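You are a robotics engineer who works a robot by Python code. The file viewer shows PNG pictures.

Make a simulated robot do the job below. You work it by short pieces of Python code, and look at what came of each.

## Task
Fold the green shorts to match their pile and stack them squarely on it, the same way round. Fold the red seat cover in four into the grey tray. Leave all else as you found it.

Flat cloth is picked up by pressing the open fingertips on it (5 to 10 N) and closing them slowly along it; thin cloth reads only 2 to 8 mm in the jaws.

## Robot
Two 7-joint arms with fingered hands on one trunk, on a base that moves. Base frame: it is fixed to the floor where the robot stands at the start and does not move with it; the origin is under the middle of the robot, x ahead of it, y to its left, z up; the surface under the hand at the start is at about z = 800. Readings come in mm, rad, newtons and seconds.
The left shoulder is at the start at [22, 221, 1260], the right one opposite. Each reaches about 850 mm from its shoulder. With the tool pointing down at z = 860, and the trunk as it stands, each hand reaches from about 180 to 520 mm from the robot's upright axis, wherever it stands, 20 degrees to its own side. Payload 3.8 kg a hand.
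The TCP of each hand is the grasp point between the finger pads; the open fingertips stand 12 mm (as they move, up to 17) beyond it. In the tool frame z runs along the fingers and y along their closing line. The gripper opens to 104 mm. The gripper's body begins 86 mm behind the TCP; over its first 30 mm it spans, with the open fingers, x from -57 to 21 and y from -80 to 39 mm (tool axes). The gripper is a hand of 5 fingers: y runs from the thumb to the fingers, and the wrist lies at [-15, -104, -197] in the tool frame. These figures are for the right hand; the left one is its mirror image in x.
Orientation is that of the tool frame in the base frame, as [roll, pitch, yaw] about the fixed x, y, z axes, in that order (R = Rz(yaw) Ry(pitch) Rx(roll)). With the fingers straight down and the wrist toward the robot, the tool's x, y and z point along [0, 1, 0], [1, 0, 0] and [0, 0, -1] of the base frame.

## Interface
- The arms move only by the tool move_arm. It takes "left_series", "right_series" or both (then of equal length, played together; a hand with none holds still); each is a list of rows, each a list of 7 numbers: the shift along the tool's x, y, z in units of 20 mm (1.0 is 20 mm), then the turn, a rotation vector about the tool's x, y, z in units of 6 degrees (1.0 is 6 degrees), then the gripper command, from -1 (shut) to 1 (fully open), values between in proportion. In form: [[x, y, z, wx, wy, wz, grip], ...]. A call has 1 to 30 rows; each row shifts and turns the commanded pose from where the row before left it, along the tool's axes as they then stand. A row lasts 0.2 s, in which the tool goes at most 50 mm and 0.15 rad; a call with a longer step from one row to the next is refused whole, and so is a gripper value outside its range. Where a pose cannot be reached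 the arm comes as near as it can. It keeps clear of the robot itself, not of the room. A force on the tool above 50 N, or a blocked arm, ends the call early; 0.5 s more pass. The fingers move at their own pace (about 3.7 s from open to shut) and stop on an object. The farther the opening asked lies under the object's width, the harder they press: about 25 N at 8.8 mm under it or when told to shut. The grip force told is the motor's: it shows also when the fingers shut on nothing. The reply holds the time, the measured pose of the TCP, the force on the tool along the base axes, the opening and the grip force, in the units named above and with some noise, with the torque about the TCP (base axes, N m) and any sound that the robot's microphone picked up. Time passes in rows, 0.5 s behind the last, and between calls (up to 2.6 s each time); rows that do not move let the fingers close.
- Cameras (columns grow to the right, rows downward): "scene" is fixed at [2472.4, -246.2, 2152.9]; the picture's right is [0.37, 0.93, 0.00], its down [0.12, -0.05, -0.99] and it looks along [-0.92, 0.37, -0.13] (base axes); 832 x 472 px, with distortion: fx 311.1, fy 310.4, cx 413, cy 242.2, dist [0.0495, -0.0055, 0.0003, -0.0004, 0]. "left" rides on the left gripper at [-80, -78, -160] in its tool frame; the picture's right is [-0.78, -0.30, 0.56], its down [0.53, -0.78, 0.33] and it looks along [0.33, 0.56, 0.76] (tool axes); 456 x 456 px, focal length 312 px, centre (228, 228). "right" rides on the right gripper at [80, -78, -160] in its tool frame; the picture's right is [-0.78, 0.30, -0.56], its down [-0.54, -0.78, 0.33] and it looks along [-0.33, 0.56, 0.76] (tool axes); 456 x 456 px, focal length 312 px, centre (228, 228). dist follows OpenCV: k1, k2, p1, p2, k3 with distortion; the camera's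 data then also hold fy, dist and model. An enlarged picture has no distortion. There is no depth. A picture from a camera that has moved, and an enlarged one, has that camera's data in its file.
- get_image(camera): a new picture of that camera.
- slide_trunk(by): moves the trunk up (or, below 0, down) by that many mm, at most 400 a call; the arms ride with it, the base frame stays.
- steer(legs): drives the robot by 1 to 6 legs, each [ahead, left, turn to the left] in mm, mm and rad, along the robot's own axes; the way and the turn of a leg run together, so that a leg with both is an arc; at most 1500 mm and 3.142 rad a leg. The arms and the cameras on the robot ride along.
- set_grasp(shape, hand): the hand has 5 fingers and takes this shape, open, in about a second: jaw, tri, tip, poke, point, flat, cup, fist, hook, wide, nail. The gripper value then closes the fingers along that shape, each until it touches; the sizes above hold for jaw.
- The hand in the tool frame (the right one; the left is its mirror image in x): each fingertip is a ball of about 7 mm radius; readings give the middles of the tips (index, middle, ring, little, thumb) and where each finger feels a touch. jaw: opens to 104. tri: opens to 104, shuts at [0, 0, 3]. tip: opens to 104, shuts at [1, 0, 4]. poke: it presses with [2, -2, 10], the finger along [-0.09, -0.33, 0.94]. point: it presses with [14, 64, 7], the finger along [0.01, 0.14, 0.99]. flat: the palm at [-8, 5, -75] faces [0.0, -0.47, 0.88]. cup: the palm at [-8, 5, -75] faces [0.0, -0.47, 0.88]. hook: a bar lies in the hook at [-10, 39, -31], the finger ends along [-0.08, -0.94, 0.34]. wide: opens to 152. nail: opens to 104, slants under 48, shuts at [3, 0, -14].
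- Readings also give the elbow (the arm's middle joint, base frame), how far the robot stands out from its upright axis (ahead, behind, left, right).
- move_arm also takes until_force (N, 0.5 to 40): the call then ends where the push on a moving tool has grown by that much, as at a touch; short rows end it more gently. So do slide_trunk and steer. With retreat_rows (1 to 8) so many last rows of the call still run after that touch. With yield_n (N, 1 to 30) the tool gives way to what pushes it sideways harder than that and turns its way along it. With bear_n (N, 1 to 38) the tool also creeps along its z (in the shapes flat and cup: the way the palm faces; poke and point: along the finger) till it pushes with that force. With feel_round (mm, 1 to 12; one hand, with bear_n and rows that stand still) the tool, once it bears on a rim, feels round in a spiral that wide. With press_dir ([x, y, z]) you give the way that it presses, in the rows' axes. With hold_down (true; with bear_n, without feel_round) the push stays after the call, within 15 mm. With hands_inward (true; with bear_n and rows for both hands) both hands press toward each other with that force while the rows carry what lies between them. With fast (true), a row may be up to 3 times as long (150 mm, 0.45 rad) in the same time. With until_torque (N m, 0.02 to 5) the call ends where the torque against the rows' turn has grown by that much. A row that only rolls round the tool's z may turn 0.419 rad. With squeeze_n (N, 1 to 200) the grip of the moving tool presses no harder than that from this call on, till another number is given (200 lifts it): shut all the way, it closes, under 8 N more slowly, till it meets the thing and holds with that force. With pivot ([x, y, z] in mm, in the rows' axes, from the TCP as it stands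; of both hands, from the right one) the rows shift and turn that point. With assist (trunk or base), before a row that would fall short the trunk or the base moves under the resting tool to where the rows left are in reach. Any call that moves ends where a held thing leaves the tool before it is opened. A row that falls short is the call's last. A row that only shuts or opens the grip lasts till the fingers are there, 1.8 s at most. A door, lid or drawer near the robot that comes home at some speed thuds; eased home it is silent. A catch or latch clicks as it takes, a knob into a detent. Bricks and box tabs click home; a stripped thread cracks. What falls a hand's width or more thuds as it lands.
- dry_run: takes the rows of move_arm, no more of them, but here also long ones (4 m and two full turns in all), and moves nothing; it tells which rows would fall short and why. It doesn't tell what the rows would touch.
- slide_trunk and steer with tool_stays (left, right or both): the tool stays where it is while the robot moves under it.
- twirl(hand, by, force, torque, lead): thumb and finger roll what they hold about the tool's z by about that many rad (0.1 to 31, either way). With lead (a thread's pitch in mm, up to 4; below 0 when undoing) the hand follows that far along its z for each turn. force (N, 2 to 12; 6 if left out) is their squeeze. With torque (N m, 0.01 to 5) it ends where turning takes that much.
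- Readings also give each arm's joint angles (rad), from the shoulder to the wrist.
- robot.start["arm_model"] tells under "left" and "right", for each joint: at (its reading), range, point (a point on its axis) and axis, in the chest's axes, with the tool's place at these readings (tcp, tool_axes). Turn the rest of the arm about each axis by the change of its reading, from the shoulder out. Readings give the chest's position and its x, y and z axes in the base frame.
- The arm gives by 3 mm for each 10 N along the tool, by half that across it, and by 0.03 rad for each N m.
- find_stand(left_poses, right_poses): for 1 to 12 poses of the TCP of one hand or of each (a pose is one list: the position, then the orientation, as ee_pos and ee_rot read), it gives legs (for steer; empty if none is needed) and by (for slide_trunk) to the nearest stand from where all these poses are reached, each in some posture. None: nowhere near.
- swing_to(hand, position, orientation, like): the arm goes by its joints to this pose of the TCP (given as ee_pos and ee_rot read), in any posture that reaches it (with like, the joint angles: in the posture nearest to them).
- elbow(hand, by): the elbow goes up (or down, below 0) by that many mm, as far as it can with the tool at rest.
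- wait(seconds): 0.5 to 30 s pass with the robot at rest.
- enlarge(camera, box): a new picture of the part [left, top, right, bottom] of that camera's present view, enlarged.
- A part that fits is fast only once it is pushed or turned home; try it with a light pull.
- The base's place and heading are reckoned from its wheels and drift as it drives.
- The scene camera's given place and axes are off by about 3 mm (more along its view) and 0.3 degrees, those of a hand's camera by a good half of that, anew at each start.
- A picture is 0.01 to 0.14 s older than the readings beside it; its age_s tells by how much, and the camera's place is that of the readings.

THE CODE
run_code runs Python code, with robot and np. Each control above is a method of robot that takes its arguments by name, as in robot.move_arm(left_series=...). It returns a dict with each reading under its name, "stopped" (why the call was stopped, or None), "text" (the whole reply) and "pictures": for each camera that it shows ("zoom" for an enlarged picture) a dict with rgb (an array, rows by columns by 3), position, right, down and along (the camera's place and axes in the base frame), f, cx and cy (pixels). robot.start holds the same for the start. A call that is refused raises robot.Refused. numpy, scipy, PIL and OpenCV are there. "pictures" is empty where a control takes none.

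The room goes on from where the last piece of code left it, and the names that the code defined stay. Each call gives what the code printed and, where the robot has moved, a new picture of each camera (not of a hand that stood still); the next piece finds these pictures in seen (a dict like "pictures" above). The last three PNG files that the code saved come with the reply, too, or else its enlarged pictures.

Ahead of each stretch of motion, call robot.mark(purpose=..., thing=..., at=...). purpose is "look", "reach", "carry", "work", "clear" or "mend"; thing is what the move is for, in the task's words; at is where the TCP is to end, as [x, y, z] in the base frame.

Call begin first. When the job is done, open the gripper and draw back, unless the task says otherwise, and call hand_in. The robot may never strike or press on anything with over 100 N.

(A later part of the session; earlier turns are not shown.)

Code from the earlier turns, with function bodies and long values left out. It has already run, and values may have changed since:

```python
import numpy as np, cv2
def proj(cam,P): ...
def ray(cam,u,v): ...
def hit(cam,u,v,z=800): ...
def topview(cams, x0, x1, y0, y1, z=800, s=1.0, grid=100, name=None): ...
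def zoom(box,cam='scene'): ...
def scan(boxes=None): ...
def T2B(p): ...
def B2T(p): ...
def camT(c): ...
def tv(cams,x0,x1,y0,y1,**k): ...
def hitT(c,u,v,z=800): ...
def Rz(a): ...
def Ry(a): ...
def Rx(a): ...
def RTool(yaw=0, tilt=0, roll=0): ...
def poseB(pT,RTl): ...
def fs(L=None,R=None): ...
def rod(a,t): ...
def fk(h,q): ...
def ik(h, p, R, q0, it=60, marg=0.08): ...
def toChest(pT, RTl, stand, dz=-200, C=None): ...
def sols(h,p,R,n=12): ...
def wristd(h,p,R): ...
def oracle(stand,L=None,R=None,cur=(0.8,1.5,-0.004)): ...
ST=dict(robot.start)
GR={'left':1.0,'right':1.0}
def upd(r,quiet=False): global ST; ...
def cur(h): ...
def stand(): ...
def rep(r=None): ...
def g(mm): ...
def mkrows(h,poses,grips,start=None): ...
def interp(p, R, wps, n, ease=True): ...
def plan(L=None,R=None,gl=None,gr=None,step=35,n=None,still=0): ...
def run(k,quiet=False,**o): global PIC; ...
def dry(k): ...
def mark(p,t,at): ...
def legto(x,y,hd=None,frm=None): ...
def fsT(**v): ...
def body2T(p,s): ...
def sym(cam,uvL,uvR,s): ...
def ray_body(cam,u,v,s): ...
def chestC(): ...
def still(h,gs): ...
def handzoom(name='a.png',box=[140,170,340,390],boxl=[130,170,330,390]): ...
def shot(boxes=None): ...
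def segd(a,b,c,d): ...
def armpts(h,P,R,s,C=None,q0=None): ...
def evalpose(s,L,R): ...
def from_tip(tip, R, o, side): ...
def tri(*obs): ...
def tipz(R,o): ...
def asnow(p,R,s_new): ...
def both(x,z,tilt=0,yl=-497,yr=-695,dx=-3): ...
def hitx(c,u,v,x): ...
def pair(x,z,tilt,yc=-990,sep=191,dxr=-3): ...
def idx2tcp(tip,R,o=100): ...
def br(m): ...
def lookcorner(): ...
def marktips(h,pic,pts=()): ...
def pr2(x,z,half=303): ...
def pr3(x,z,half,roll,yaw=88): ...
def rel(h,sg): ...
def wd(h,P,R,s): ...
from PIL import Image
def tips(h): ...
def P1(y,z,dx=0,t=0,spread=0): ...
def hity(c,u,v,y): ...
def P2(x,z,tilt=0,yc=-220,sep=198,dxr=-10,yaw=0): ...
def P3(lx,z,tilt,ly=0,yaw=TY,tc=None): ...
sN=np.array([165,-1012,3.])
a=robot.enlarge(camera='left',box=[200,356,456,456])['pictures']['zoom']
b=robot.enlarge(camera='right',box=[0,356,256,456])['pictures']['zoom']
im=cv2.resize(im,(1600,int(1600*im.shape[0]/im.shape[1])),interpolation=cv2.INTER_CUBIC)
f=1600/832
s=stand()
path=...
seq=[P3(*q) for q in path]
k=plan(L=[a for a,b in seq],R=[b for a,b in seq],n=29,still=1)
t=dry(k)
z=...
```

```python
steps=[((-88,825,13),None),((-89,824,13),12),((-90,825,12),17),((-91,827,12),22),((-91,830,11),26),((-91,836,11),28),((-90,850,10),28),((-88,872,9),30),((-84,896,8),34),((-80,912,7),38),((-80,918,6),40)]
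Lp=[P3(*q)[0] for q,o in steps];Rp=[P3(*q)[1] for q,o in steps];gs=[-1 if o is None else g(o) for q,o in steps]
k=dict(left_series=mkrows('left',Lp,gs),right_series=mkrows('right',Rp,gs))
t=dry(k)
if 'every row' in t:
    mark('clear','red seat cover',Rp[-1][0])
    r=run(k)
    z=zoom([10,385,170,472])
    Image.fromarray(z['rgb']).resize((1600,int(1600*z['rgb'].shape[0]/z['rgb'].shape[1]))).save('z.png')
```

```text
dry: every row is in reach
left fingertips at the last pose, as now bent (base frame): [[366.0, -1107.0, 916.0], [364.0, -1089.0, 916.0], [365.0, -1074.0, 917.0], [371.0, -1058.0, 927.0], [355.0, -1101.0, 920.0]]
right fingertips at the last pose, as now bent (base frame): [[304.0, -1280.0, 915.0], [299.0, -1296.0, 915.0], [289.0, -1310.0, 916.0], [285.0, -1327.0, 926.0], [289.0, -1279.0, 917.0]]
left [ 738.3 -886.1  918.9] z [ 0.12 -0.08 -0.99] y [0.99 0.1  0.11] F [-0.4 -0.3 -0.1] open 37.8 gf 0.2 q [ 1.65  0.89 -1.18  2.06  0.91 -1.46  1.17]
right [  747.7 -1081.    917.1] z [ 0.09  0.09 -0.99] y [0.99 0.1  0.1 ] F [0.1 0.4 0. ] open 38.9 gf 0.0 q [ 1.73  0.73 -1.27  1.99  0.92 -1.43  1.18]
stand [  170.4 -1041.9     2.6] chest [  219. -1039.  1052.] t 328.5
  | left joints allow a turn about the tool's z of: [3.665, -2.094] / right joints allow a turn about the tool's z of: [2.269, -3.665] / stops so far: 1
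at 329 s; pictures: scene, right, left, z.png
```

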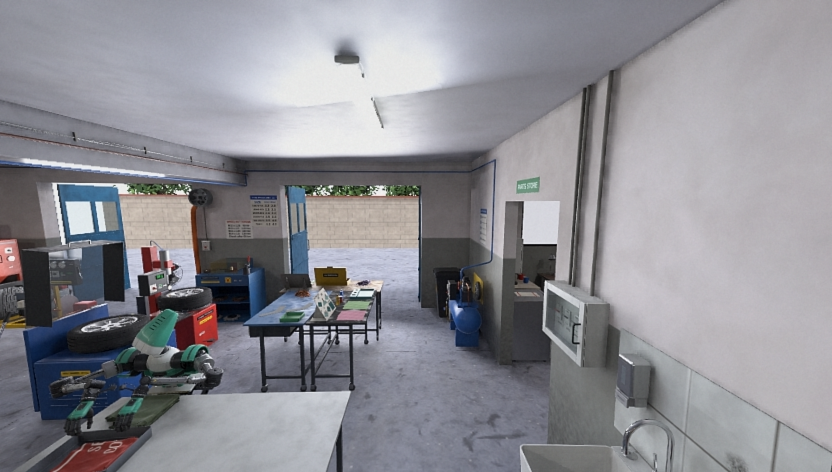

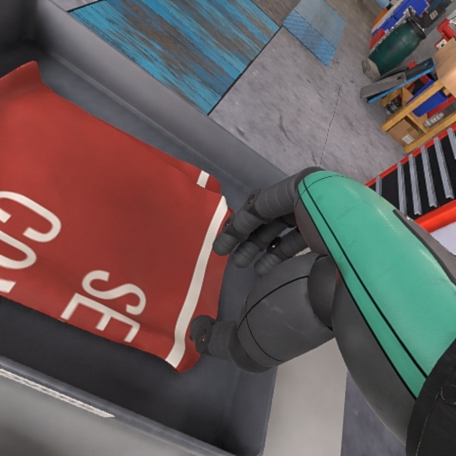

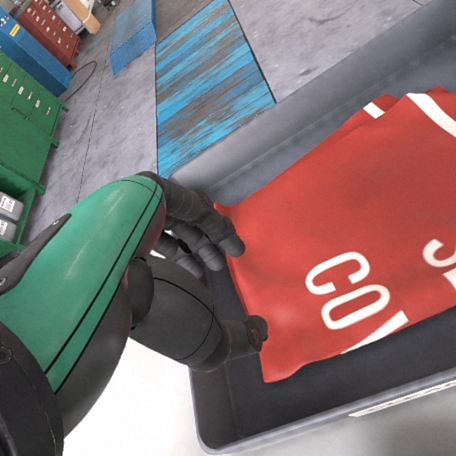

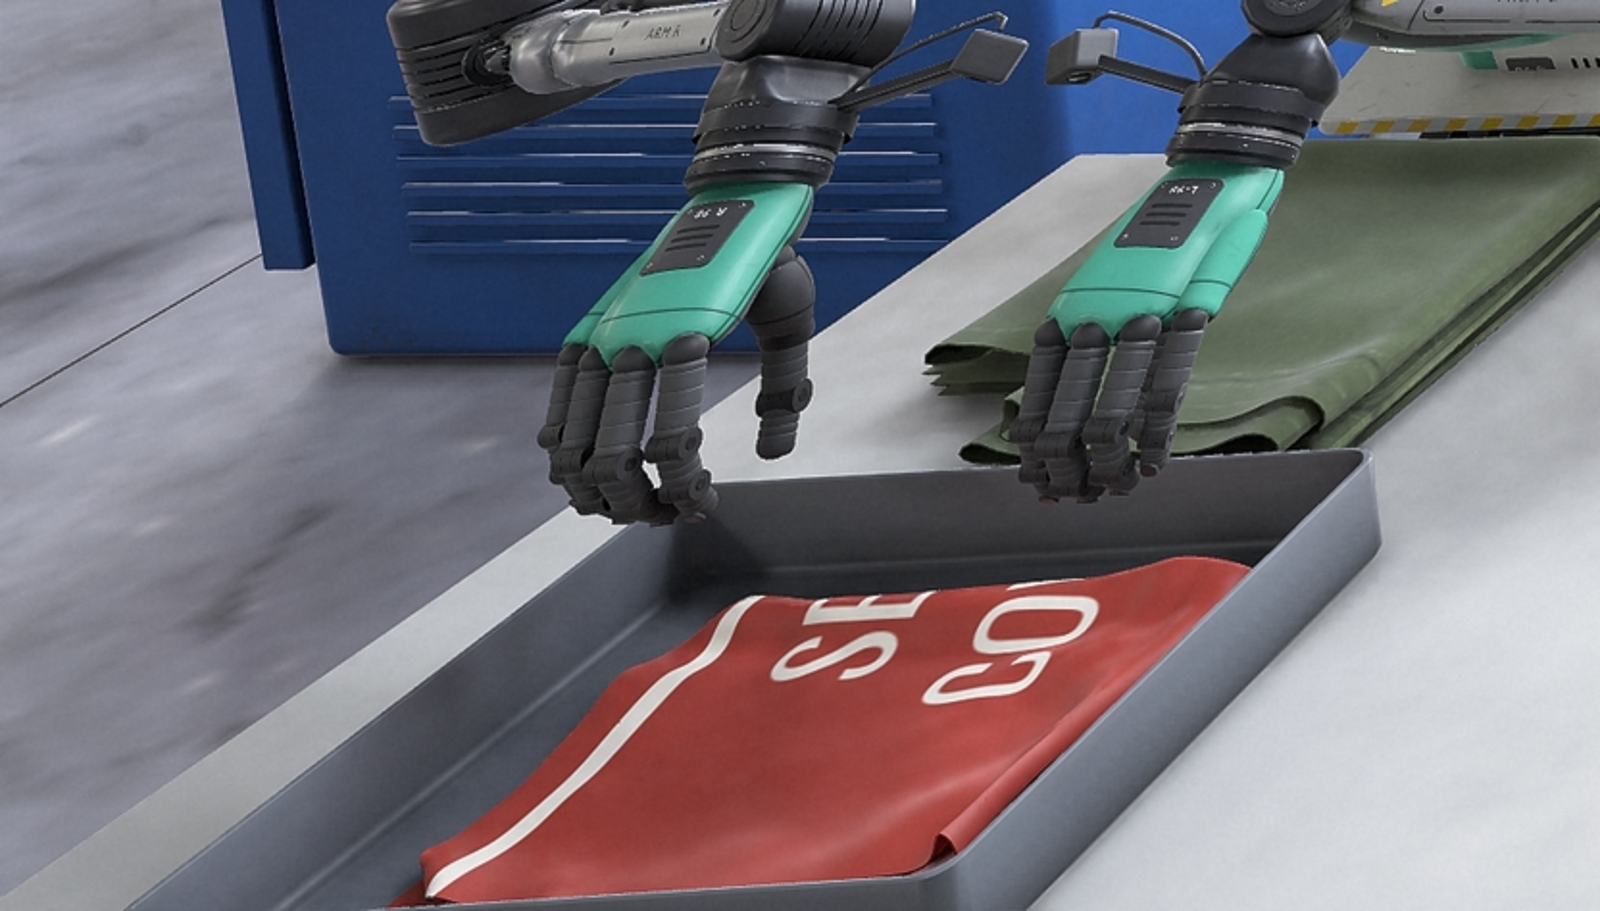

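```python
A=tv([seen['left']],650,1010,-1190,-770,z=814,s=2,grid=50);B=tv([seen['right']],650,1010,-1190,-770,z=814,s=2,grid=50)
Image.fromarray(np.hstack([A,B])).save('tv1.png')
a=robot.enlarge(camera='left',box=[336,60,456,180])['pictures']['zoom']
b=robot.enlarge(camera='right',box=[160,140,270,250])['pictures']['zoom']
Image.fromarray(np.hstack([a['rgb'],b['rgb']])).resize((1824,912)).save('h.png')
z=zoom([35,432,145,472])
Image.fromarray(z['rgb']).resize((1600,int(1600*z['rgb'].shape[0]/z['rgb'].shape[1]))).save('z.png')
```

```text
at 329 s; pictures: tv1.png, h.png, z.png
```

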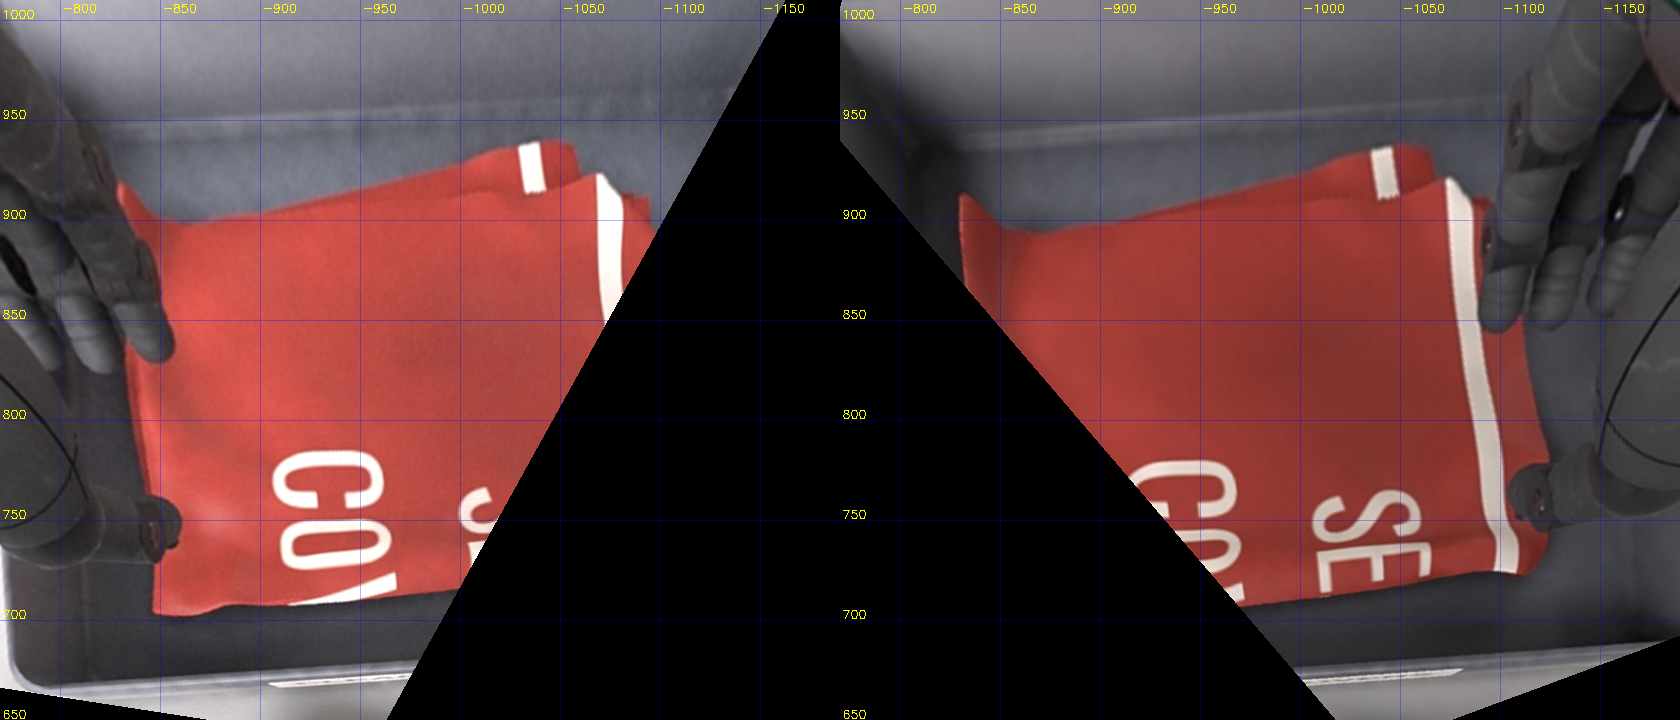

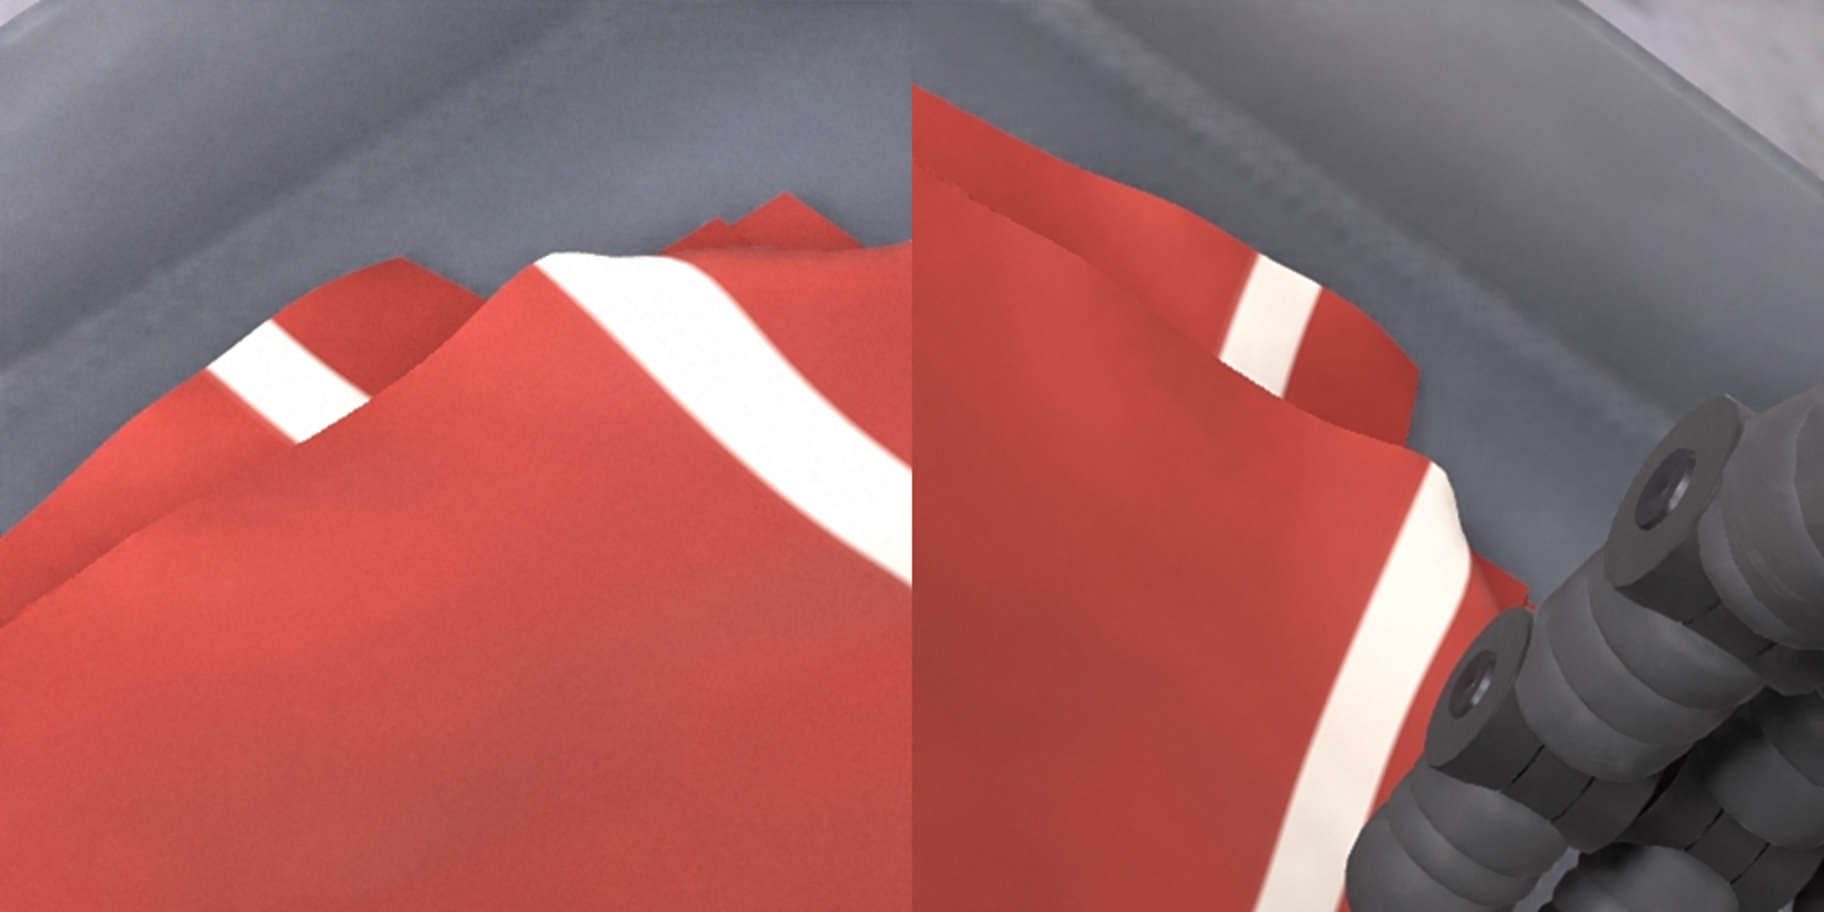

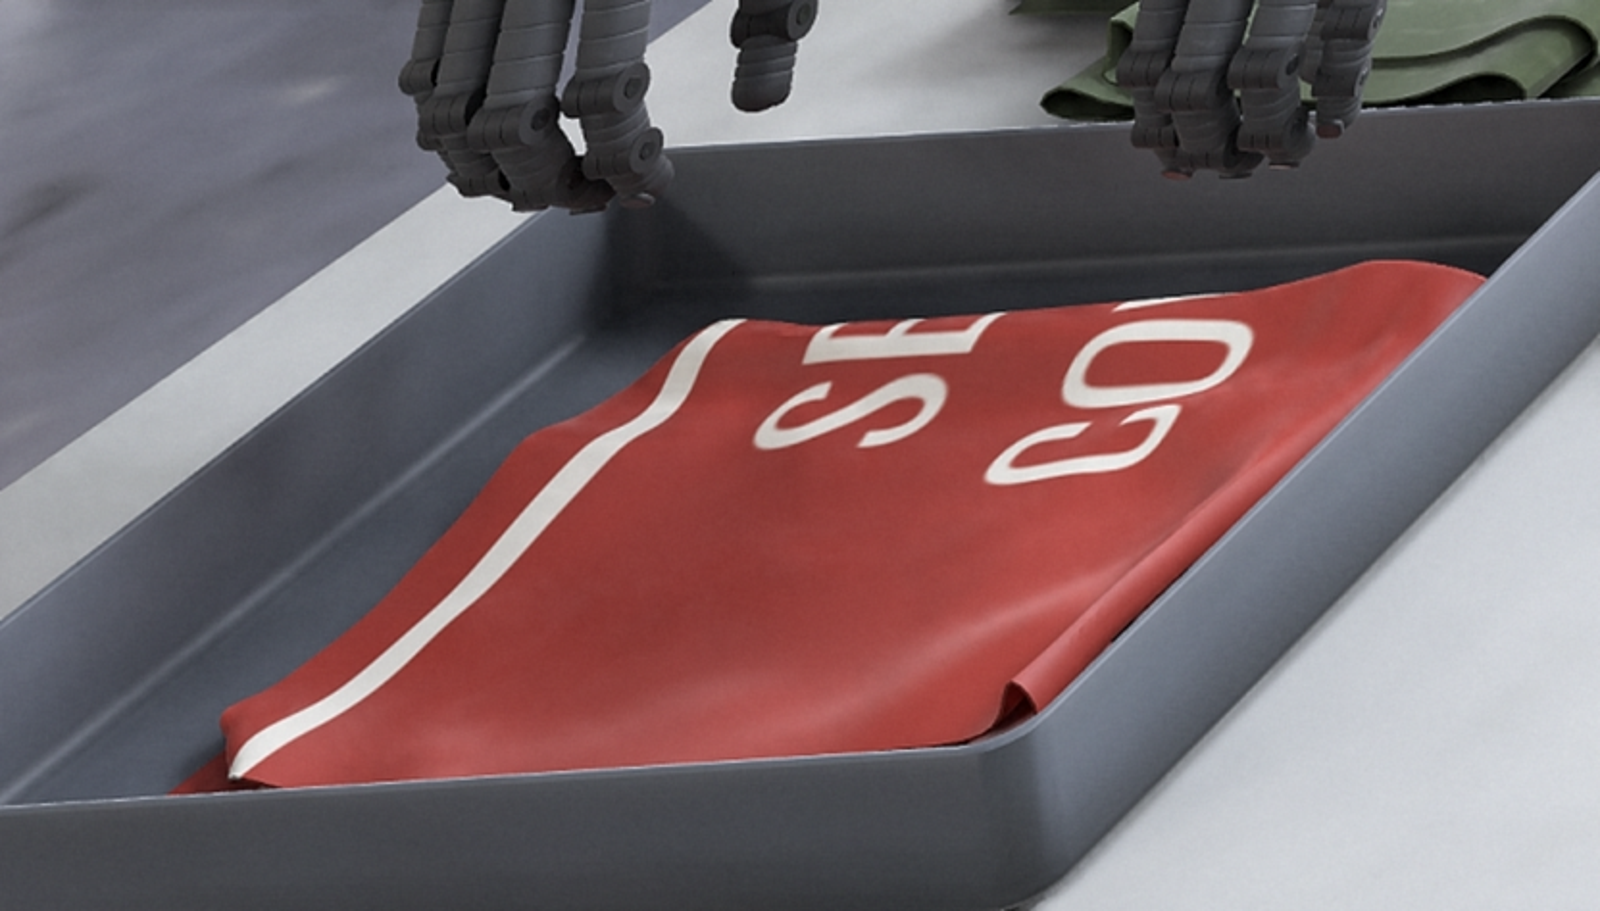

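```python
P={'A':((400,257),(506,370)),'Astripe_l':((207,370),(347,254)),'Astripe_r':((271,320),(410,287)),'topStripeEnd':((535,263),(520,463)),'corner2':((720,218),(613,583)),'cross_l':((297,444),(307,356))}
for n,(l,r_) in P.items(): print(n,tri((a,l[0]/2,l[1]/2),(b,r_[0]/2,r_[1]/2)))
sl,sr=seen['left'],seen['right']
print('farleft loop',tri((sl,215,203),(sr,35,62)))
zz=dict(z); zz['position']=np.array(z['position'])-T2B(np.array([5,0,0])); sc=832/1600
print('farleft loop',tri((sl,215,203),(zz,1015*sc,682*sc)))
print('C letter',tri((sr,0,192),(zz,1030*sc,440*sc)))
print('stripe near',tri((sr,170,364),(zz,735*sc,320*sc)))
print('near-left',tri((sl,283,379),(zz,1400*sc,262*sc)))
print('top stripe end',tri((b,260,231.5),(zz,240*sc,780*sc)))
print('corner3',hit(camT(a),786/2,193/2,806).round())
```

```text
A (array([  977.1, -1070.6,   776.3]), [0.6, 0.6])
Astripe_l (array([  968.8, -1037.1,   783. ]), [0.6, 0.6])
Astripe_r (array([  971.6, -1048.6,   783.1]), [0.6, 0.6])
topStripeEnd (array([  946.2, -1077.8,   790.4]), [0.7, 0.7])
corner2 (array([  945.6, -1102.7,   781.4]), [0.3, 0.3])
cross_l (array([  945.4, -1040.9,   781.9]), [0.7, 0.7])
farleft loop (array([ 910.6, -833.9,  818.2]), [2.1, 2.1])
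farleft loop (array([ 901.9, -837.6,  828.7]), [1.2, 1.2])
C letter (array([ 777.8, -927.1,  820.3]), [14.4, 14.4])
stripe near (array([  724.2, -1102.5,   815.3]), [1.0, 1.0])
near-left (array([ 703.8, -871.8,  826. ]), [5.6, 5.6])
top stripe end (array([  921.3, -1072.3,   811.7]), [1.5, 1.5])
corner3 [  920. -1098.   806.]
at 329 s; pictures: none, as the robot has not moved
```

```python
mark('mend','red seat cover',[935,-1056,835])
r=upd(robot.set_grasp(shape='poke',hand='right'),True); GR['right']=1.0
print(ST['right_fingertips'])
Rk=RTool(5,17,0)
tipk=np.array([2,-2,10.])
for t in ST['right_fingertips']: print((Rk@(np.array(t)-tipk)).round())
pk=np.array([936,-1056,835.])-Rk@tipk
Ll=([752,-874,842],RTool(4.7,3,-5))
evalpose(stand(),Ll,(pk,Rk)); print(wd('right',pk-[0,0,30],Rk,stand()))
k=plan(L=[Ll],R=[(pk+[-45,-4,55],Rk),(pk+[-5,0,20],Rk),(pk,Rk)],n=10)
t=dry(k)
```

```text
[[2.1, 3.7, 3.0], [-10.1, -2.9, -45.1], [-24.7, -6.8, -49.6], [-37.5, -8.4, -54.9], [10.6, -0.4, -37.1]]
[3. 0. 8.]
[-16. -14.  52.]
[-20. -29.  56.]
[-22. -42.  60.]
[-13.   8.  46.]
[  170. -1042.     3.] err 0.0 0.001 gap 145 qL [ 1.53  0.91 -1.25  1.99  0.84 -1.31  1.14] qR [ 1.66  0.36 -1.4   1.23  0.62 -1.    1.02] elb [ 433. -595.  989.] [  550. -1323.   996.]
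545
dry: every row is in reach
left fingertips at the last pose, as now bent (base frame): [[394.0, -1106.0, 840.0], [399.0, -1090.0, 838.0], [405.0, -1075.0, 841.0], [410.0, -1059.0, 851.0], [344.0, -1084.0, 837.0]]
right fingertips at the last pose, as now bent (base frame): [[477.0, -1330.0, 844.0], [453.0, -1335.0, 888.0], [444.0, -1348.0, 892.0], [438.0, -1360.0, 896.0], [464.0, -1317.0, 882.0]]
at 330 s; pictures: scene, right
```

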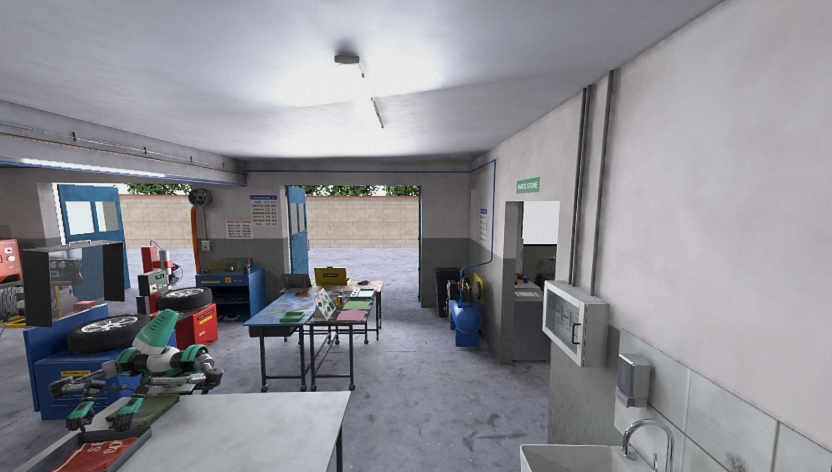

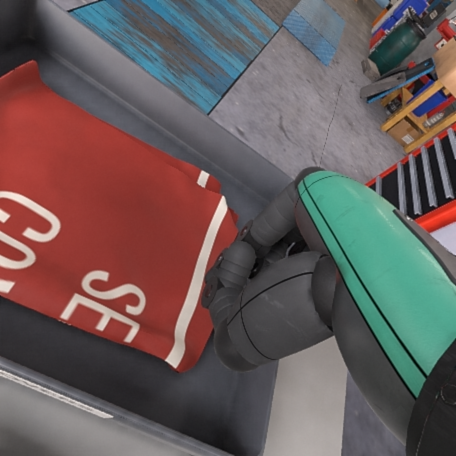

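```python
r=run(k)
a=robot.enlarge(camera='left',box=[300,20,456,176])['pictures']['zoom']
b=robot.enlarge(camera='right',box=[110,220,300,410])['pictures']['zoom']
Image.fromarray(np.hstack([a['rgb'],b['rgb']])).resize((1824,912)).save('h.png')
A=tv([b],880,980,-1120,-1000,z=806,s=6,grid=10,name='tv1.png')
p,R=cur('right');print([(p+R@np.array(t)).round(1) for t in ST['right_fingertips']])
```

```text
left [ 752.1 -874.   841.4] z [ 0.06 -0.08 -0.99] y [1.   0.08 0.05] F [-0.5  0.2  0.1] open 37.8 gf 0.0 q [ 1.54  0.91 -1.26  1.99  0.85 -1.31  1.14]
right [  935.4 -1057.5   846.1] z [ 0.29  0.03 -0.96] y [0.95 0.09 0.29] F [-0.2  0.9 -0.1] open 0.0 gf 0.1 q [ 1.67  0.37 -1.4   1.23  0.62 -0.99  1.02]
stand [  170.4 -1041.9     2.6] chest [  220. -1039.  1052.] t 332.8
  | left joints allow a turn about the tool's z of: [3.491, -2.269] / right joints allow a turn about the tool's z of: [1.047, -1.222] / stops so far: 1
[array([  937. , -1055.3,   843. ]), array([  918.1, -1068.5,   890.5]), array([  915.1, -1084.9,   896.1]), array([  911.7, -1097.4,   902.4]), array([  919.2, -1053.1,   884.3])]
at 333 s; pictures: scene, right, left, h.png, tv1.png
```

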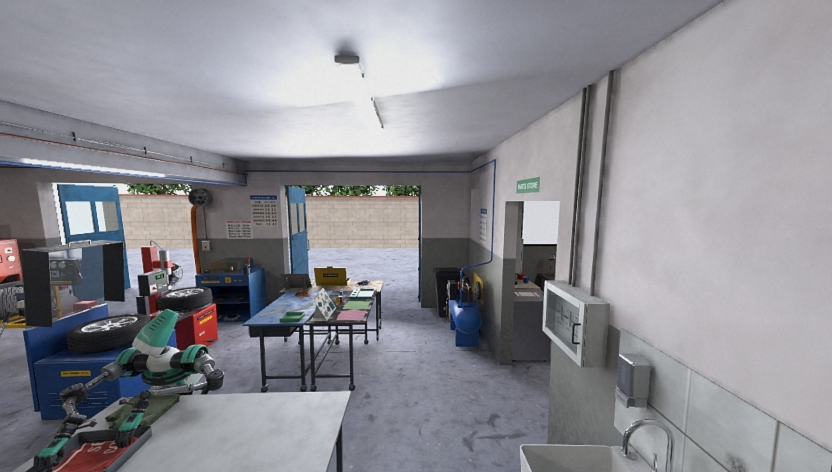

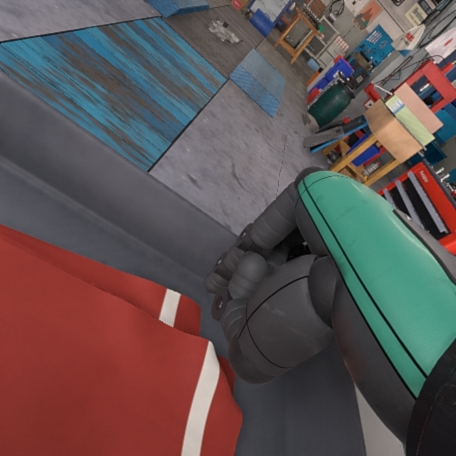

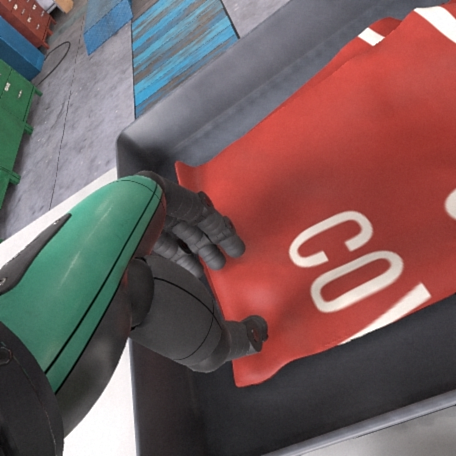

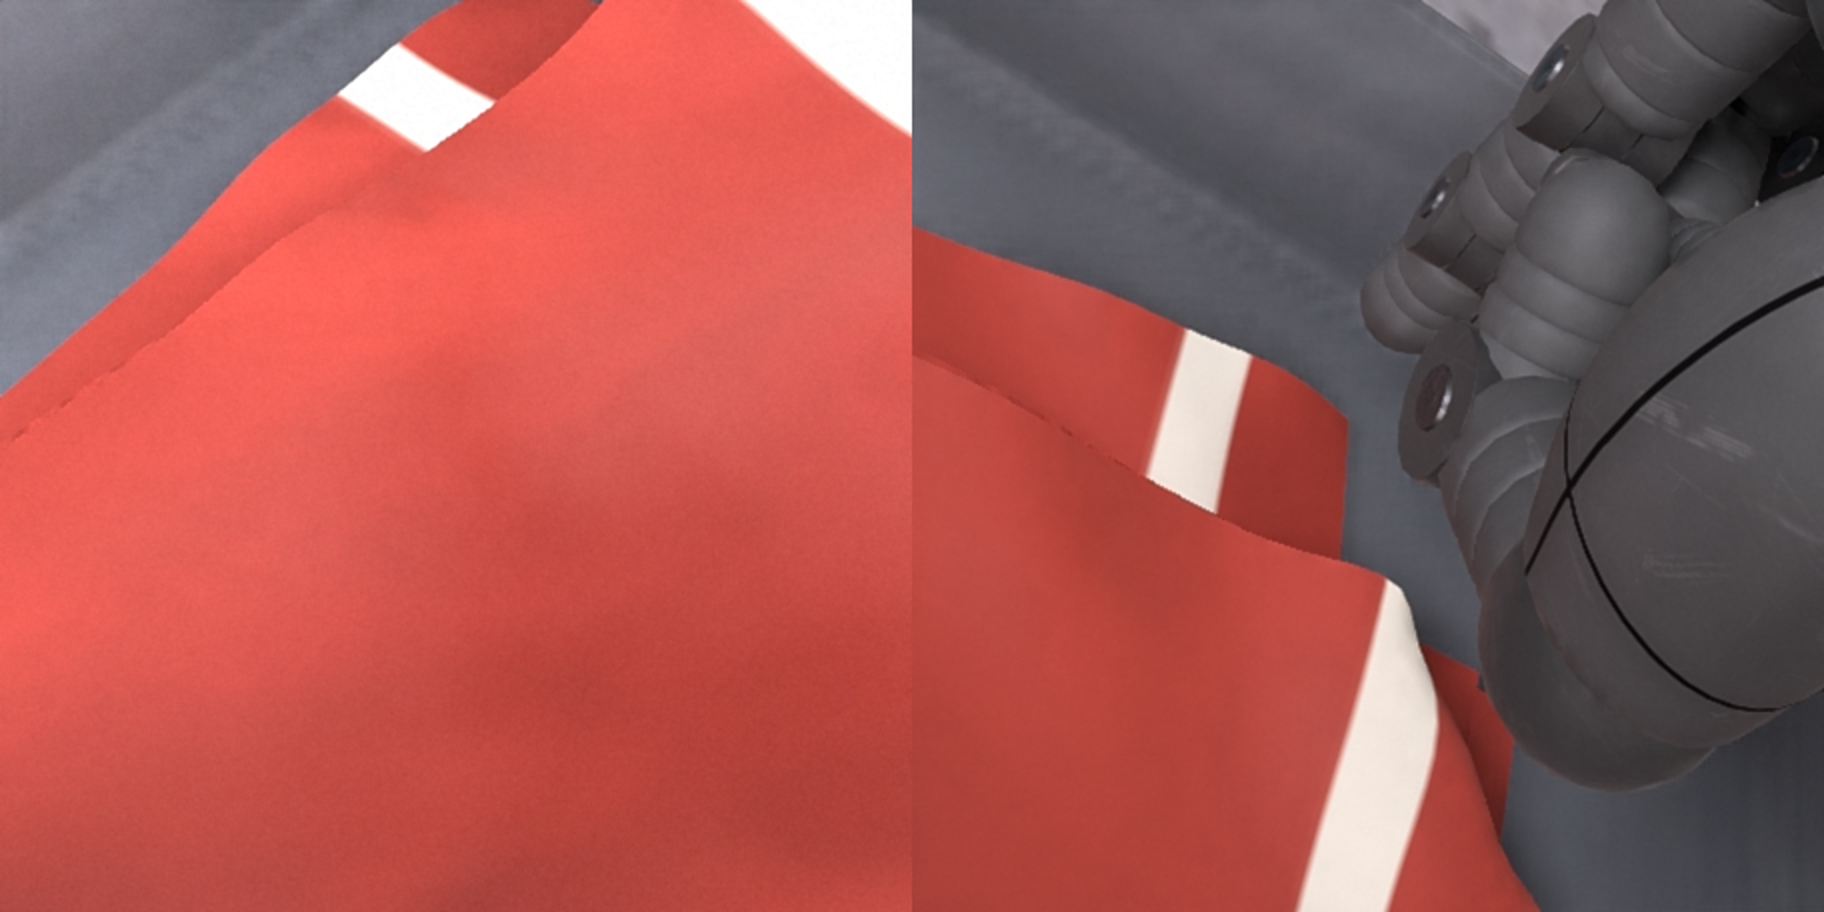

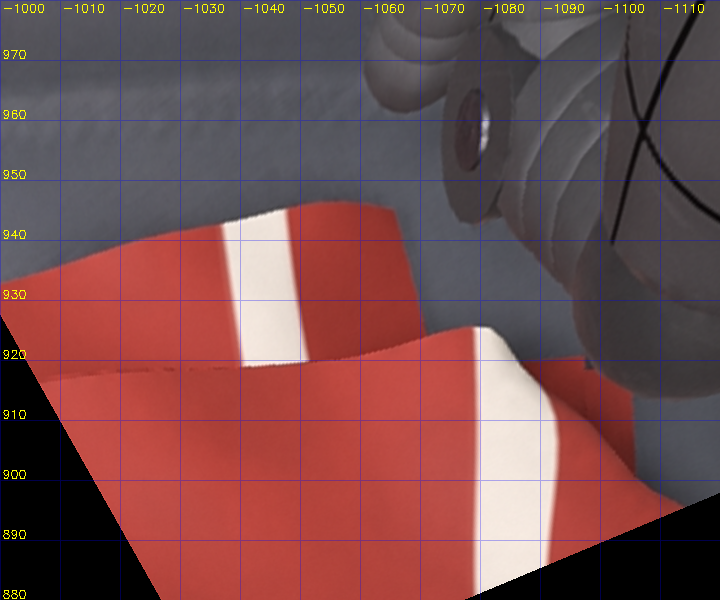

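```python
pL,RL=cur('left');pR,RR=cur('right')
mark('mend','red seat cover',pR+[-15,-22,-33])
Lp=[(pL+[0,0,-d],RL) for d in (6,13,19,22)]
Rp=[(pR+np.array([-3,3,0])*min(1,(i+1)/2)+[0,0,-d],RR) for i,d in enumerate((8,17,24,28))]
r=run(dict(left_series=mkrows('left',Lp,[GR['left']]*4),right_series=mkrows('right',Rp,[1.0]*4)),quiet=True)
r=run(dict(left_series=still('left',[GR['left']]*7),right_series=still('right',[1.0]*7)),bear_n=3.5)
print(r.get('right_touch'),r.get('left_touch'))
```

```text
left [ 751.5 -874.2  819.7] z [ 0.06 -0.08 -0.99] y [1.   0.08 0.05] F [-0.   0.1  3.1] open 40.6 gf 0.0 q [ 1.5   0.91 -1.28  1.98  0.8  -1.27  1.16]
right [  931.4 -1054.8   811.9] z [ 0.29  0.03 -0.96] y [0.95 0.09 0.3 ] F [-0.1  0.7  3.4] open 0.0 gf 0.0 q [ 1.62  0.36 -1.44  1.22  0.57 -0.95  1.08]
stand [  170.4 -1041.9     2.6] chest [  219. -1039.  1052.] t 336.5
  | left joints allow a turn about the tool's z of: [3.665, -2.094] / right joints allow a turn about the tool's z of: [1.047, -1.396] / stops so far: 1
None None
at 337 s; pictures: scene, right, left
```

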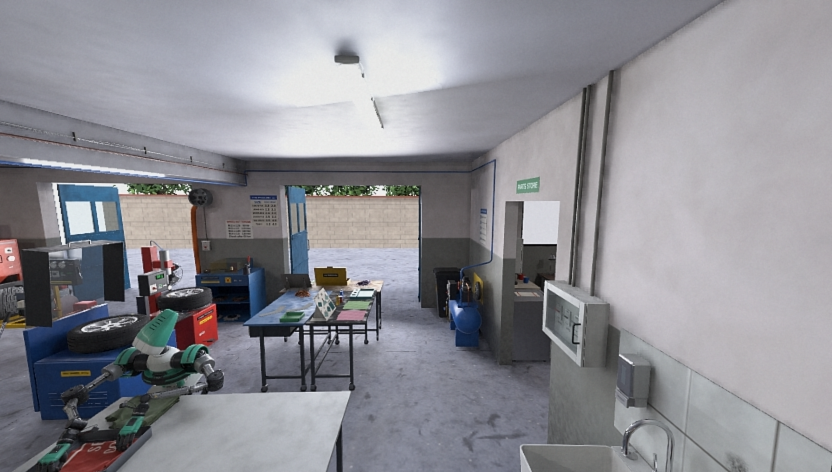

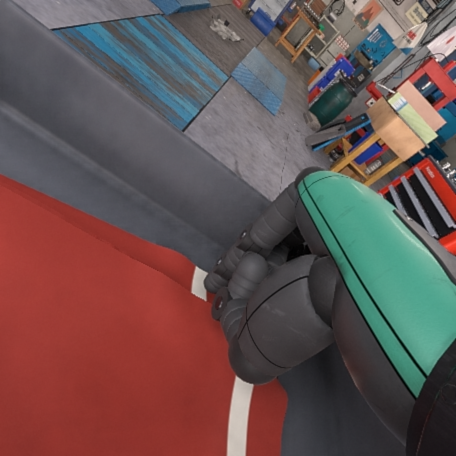

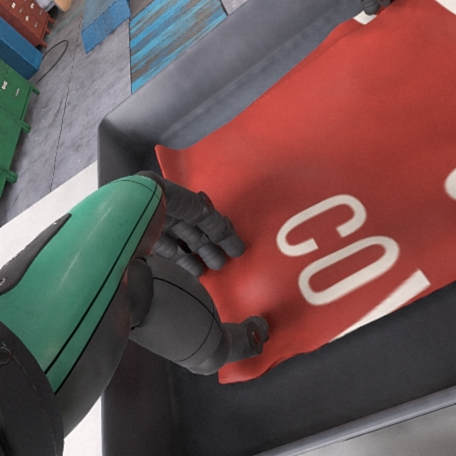

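```python
pR,RR=cur('right')
n=7
Rp=[(pR+np.array([-9,-26,0])*(i+1)/n,RR) for i in range(n)]
r=run(dict(left_series=still('left',[GR['left']]*n),right_series=mkrows('right',Rp,[1.0]*n)),bear_n=3)
a=robot.enlarge(camera='left',box=[280,0,456,176])['pictures']['zoom']
b=robot.enlarge(camera='right',box=[60,180,300,420])['pictures']['zoom']
Image.fromarray(np.hstack([a['rgb'],b['rgb']])).resize((1824,912)).save('h.png')
z=zoom([35,425,165,472])
Image.fromarray(z['rgb']).resize((1600,int(1600*z['rgb'].shape[0]/z['rgb'].shape[1]))).save('z.png')
```

```text
left [ 751.1 -874.2  820. ] z [ 0.06 -0.08 -0.99] y [1.   0.08 0.05] F [-0.1 -0.7  4. ] open 38.9 gf 0.0 q [ 1.5   0.91 -1.27  1.98  0.8  -1.28  1.16]
right [  922.3 -1080.3   811.9] z [ 0.29  0.03 -0.96] y [0.95 0.09 0.3 ] F [0.5 1.5 2.2] open 0.0 gf 0.1 q [ 1.61  0.46 -1.43  1.32  0.56 -0.96  1.07]
stand [  170.4 -1041.9     2.6] chest [  219. -1039.  1052.] t 338.8
  | left joints allow a turn about the tool's z of: [3.665, -2.094] / right joints allow a turn about the tool's z of: [1.396, -1.396] / stops so far: 1
at 339 s; pictures: scene, right, h.png, z.png
```

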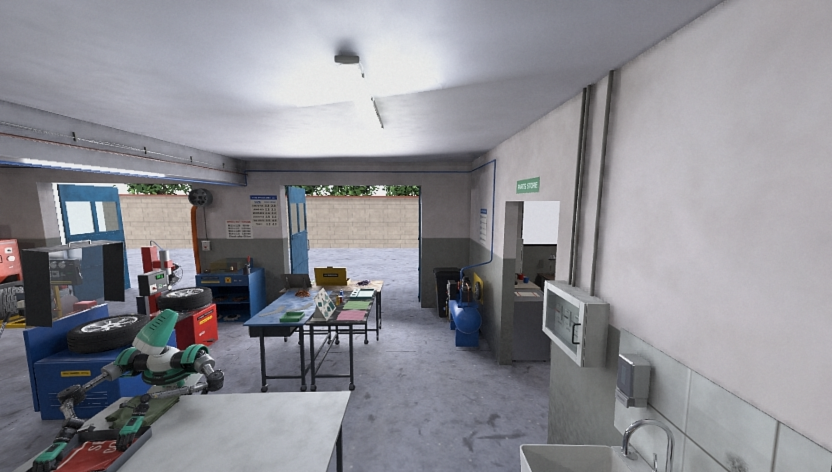

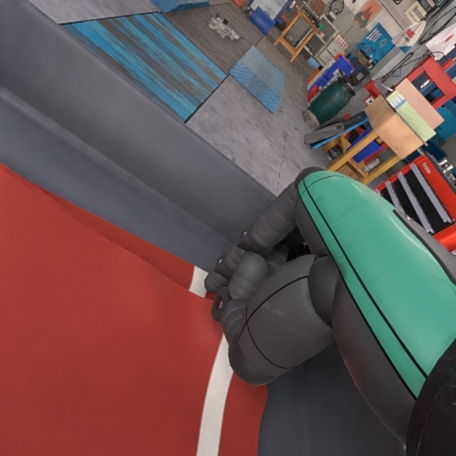

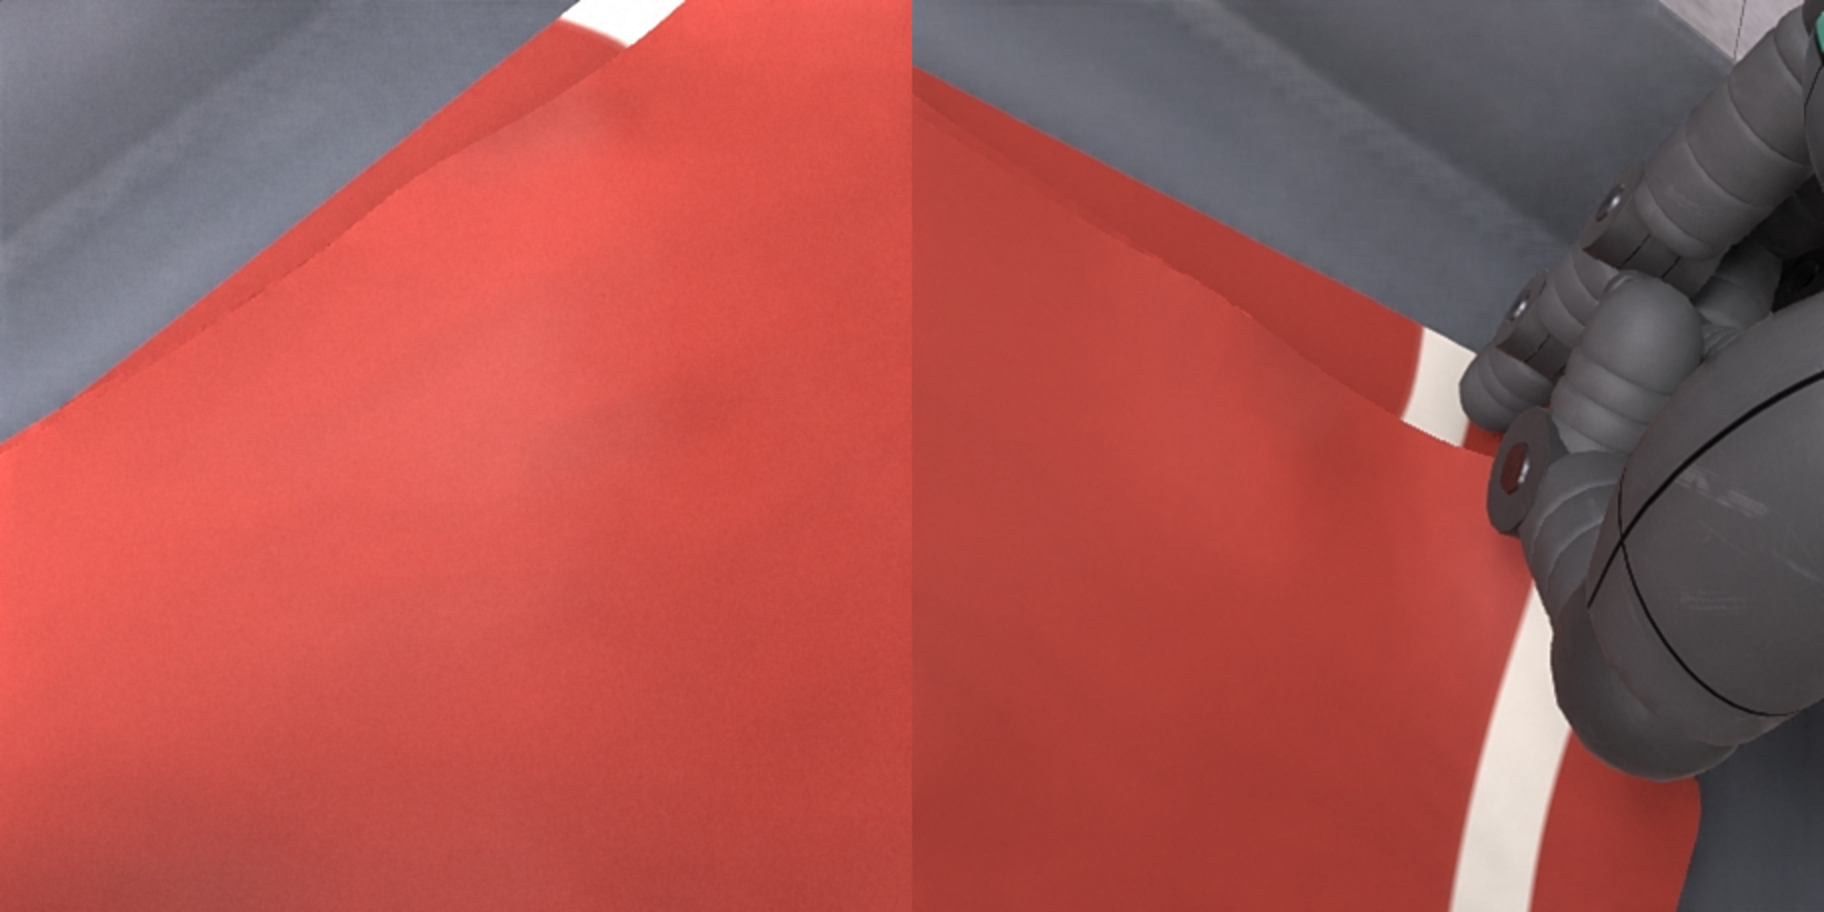

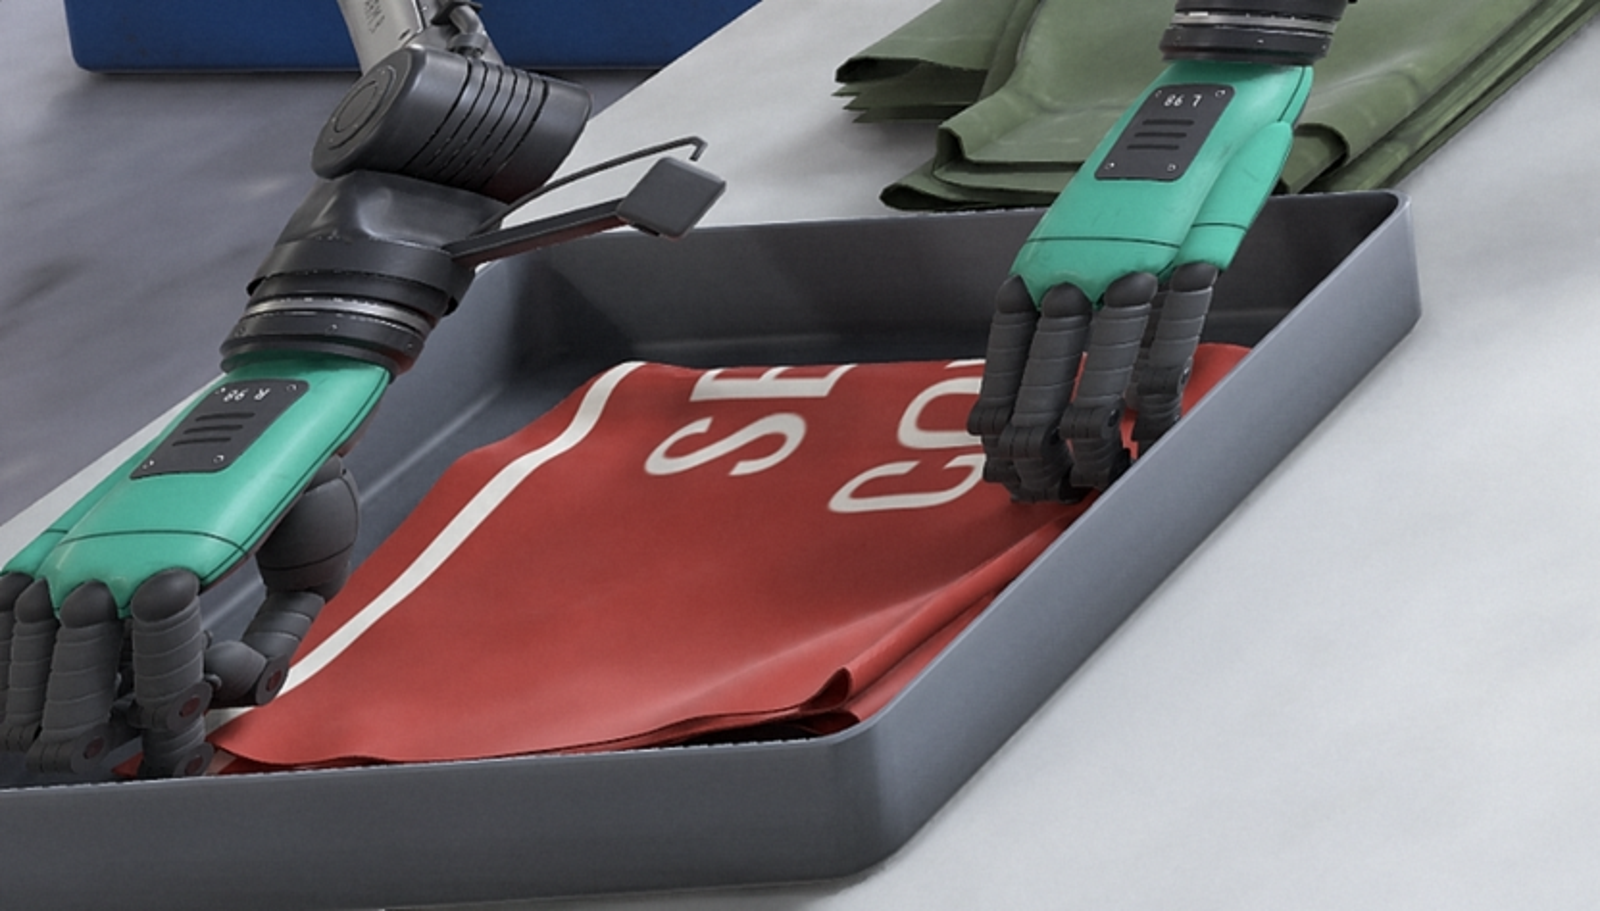

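```python
pL,RL=cur('left');pR,RR=cur('right')
mark('clear','red seat cover',[860,-1110,925])
k=plan(L=[(pL+[0,0,40],RL),(pL+[5,5,105],RL)],R=[(pR+[3,0,25],RR),(pR+[-5,-5,65],RR),([860,-1110,925],RTool(5,10,3))],n=9)
r=run(k)
A=tv([seen['left']],650,1010,-1190,-770,z=810,s=2,grid=50);B=tv([seen['right']],650,1010,-1190,-770,z=810,s=2,grid=50) 
z=zoom([35,425,165,472])
Image.fromarray(z['rgb']).resize((1600,int(1600*z['rgb'].shape[0]/z['rgb'].shape[1]))).save('z.png')
```

```text
left [ 757.2 -868.7  923.5] z [ 0.06 -0.08 -0.99] y [1.   0.08 0.05] F [-0.4 -0.3  0.1] open 39.5 gf 0.0 q [ 1.67  0.88 -1.16  1.94  1.   -1.44  1.05]
right [  860.9 -1109.7   923.7] z [ 0.17  0.06 -0.98] y [0.98 0.08 0.18] F [0.2 0.2 0. ] open 0.0 gf 0.0 q [ 1.76  0.63 -1.3   1.6   0.88 -1.24  0.96]
stand [  170.4 -1041.9     2.6] chest [  220. -1039.  1051.] t 341.1
  | left joints allow a turn about the tool's z of: [2.793, -2.618] / right joints allow a turn about the tool's z of: [1.745, -1.745] / stops so far: 1
at 341 s; pictures: scene, right, left, z.png
```

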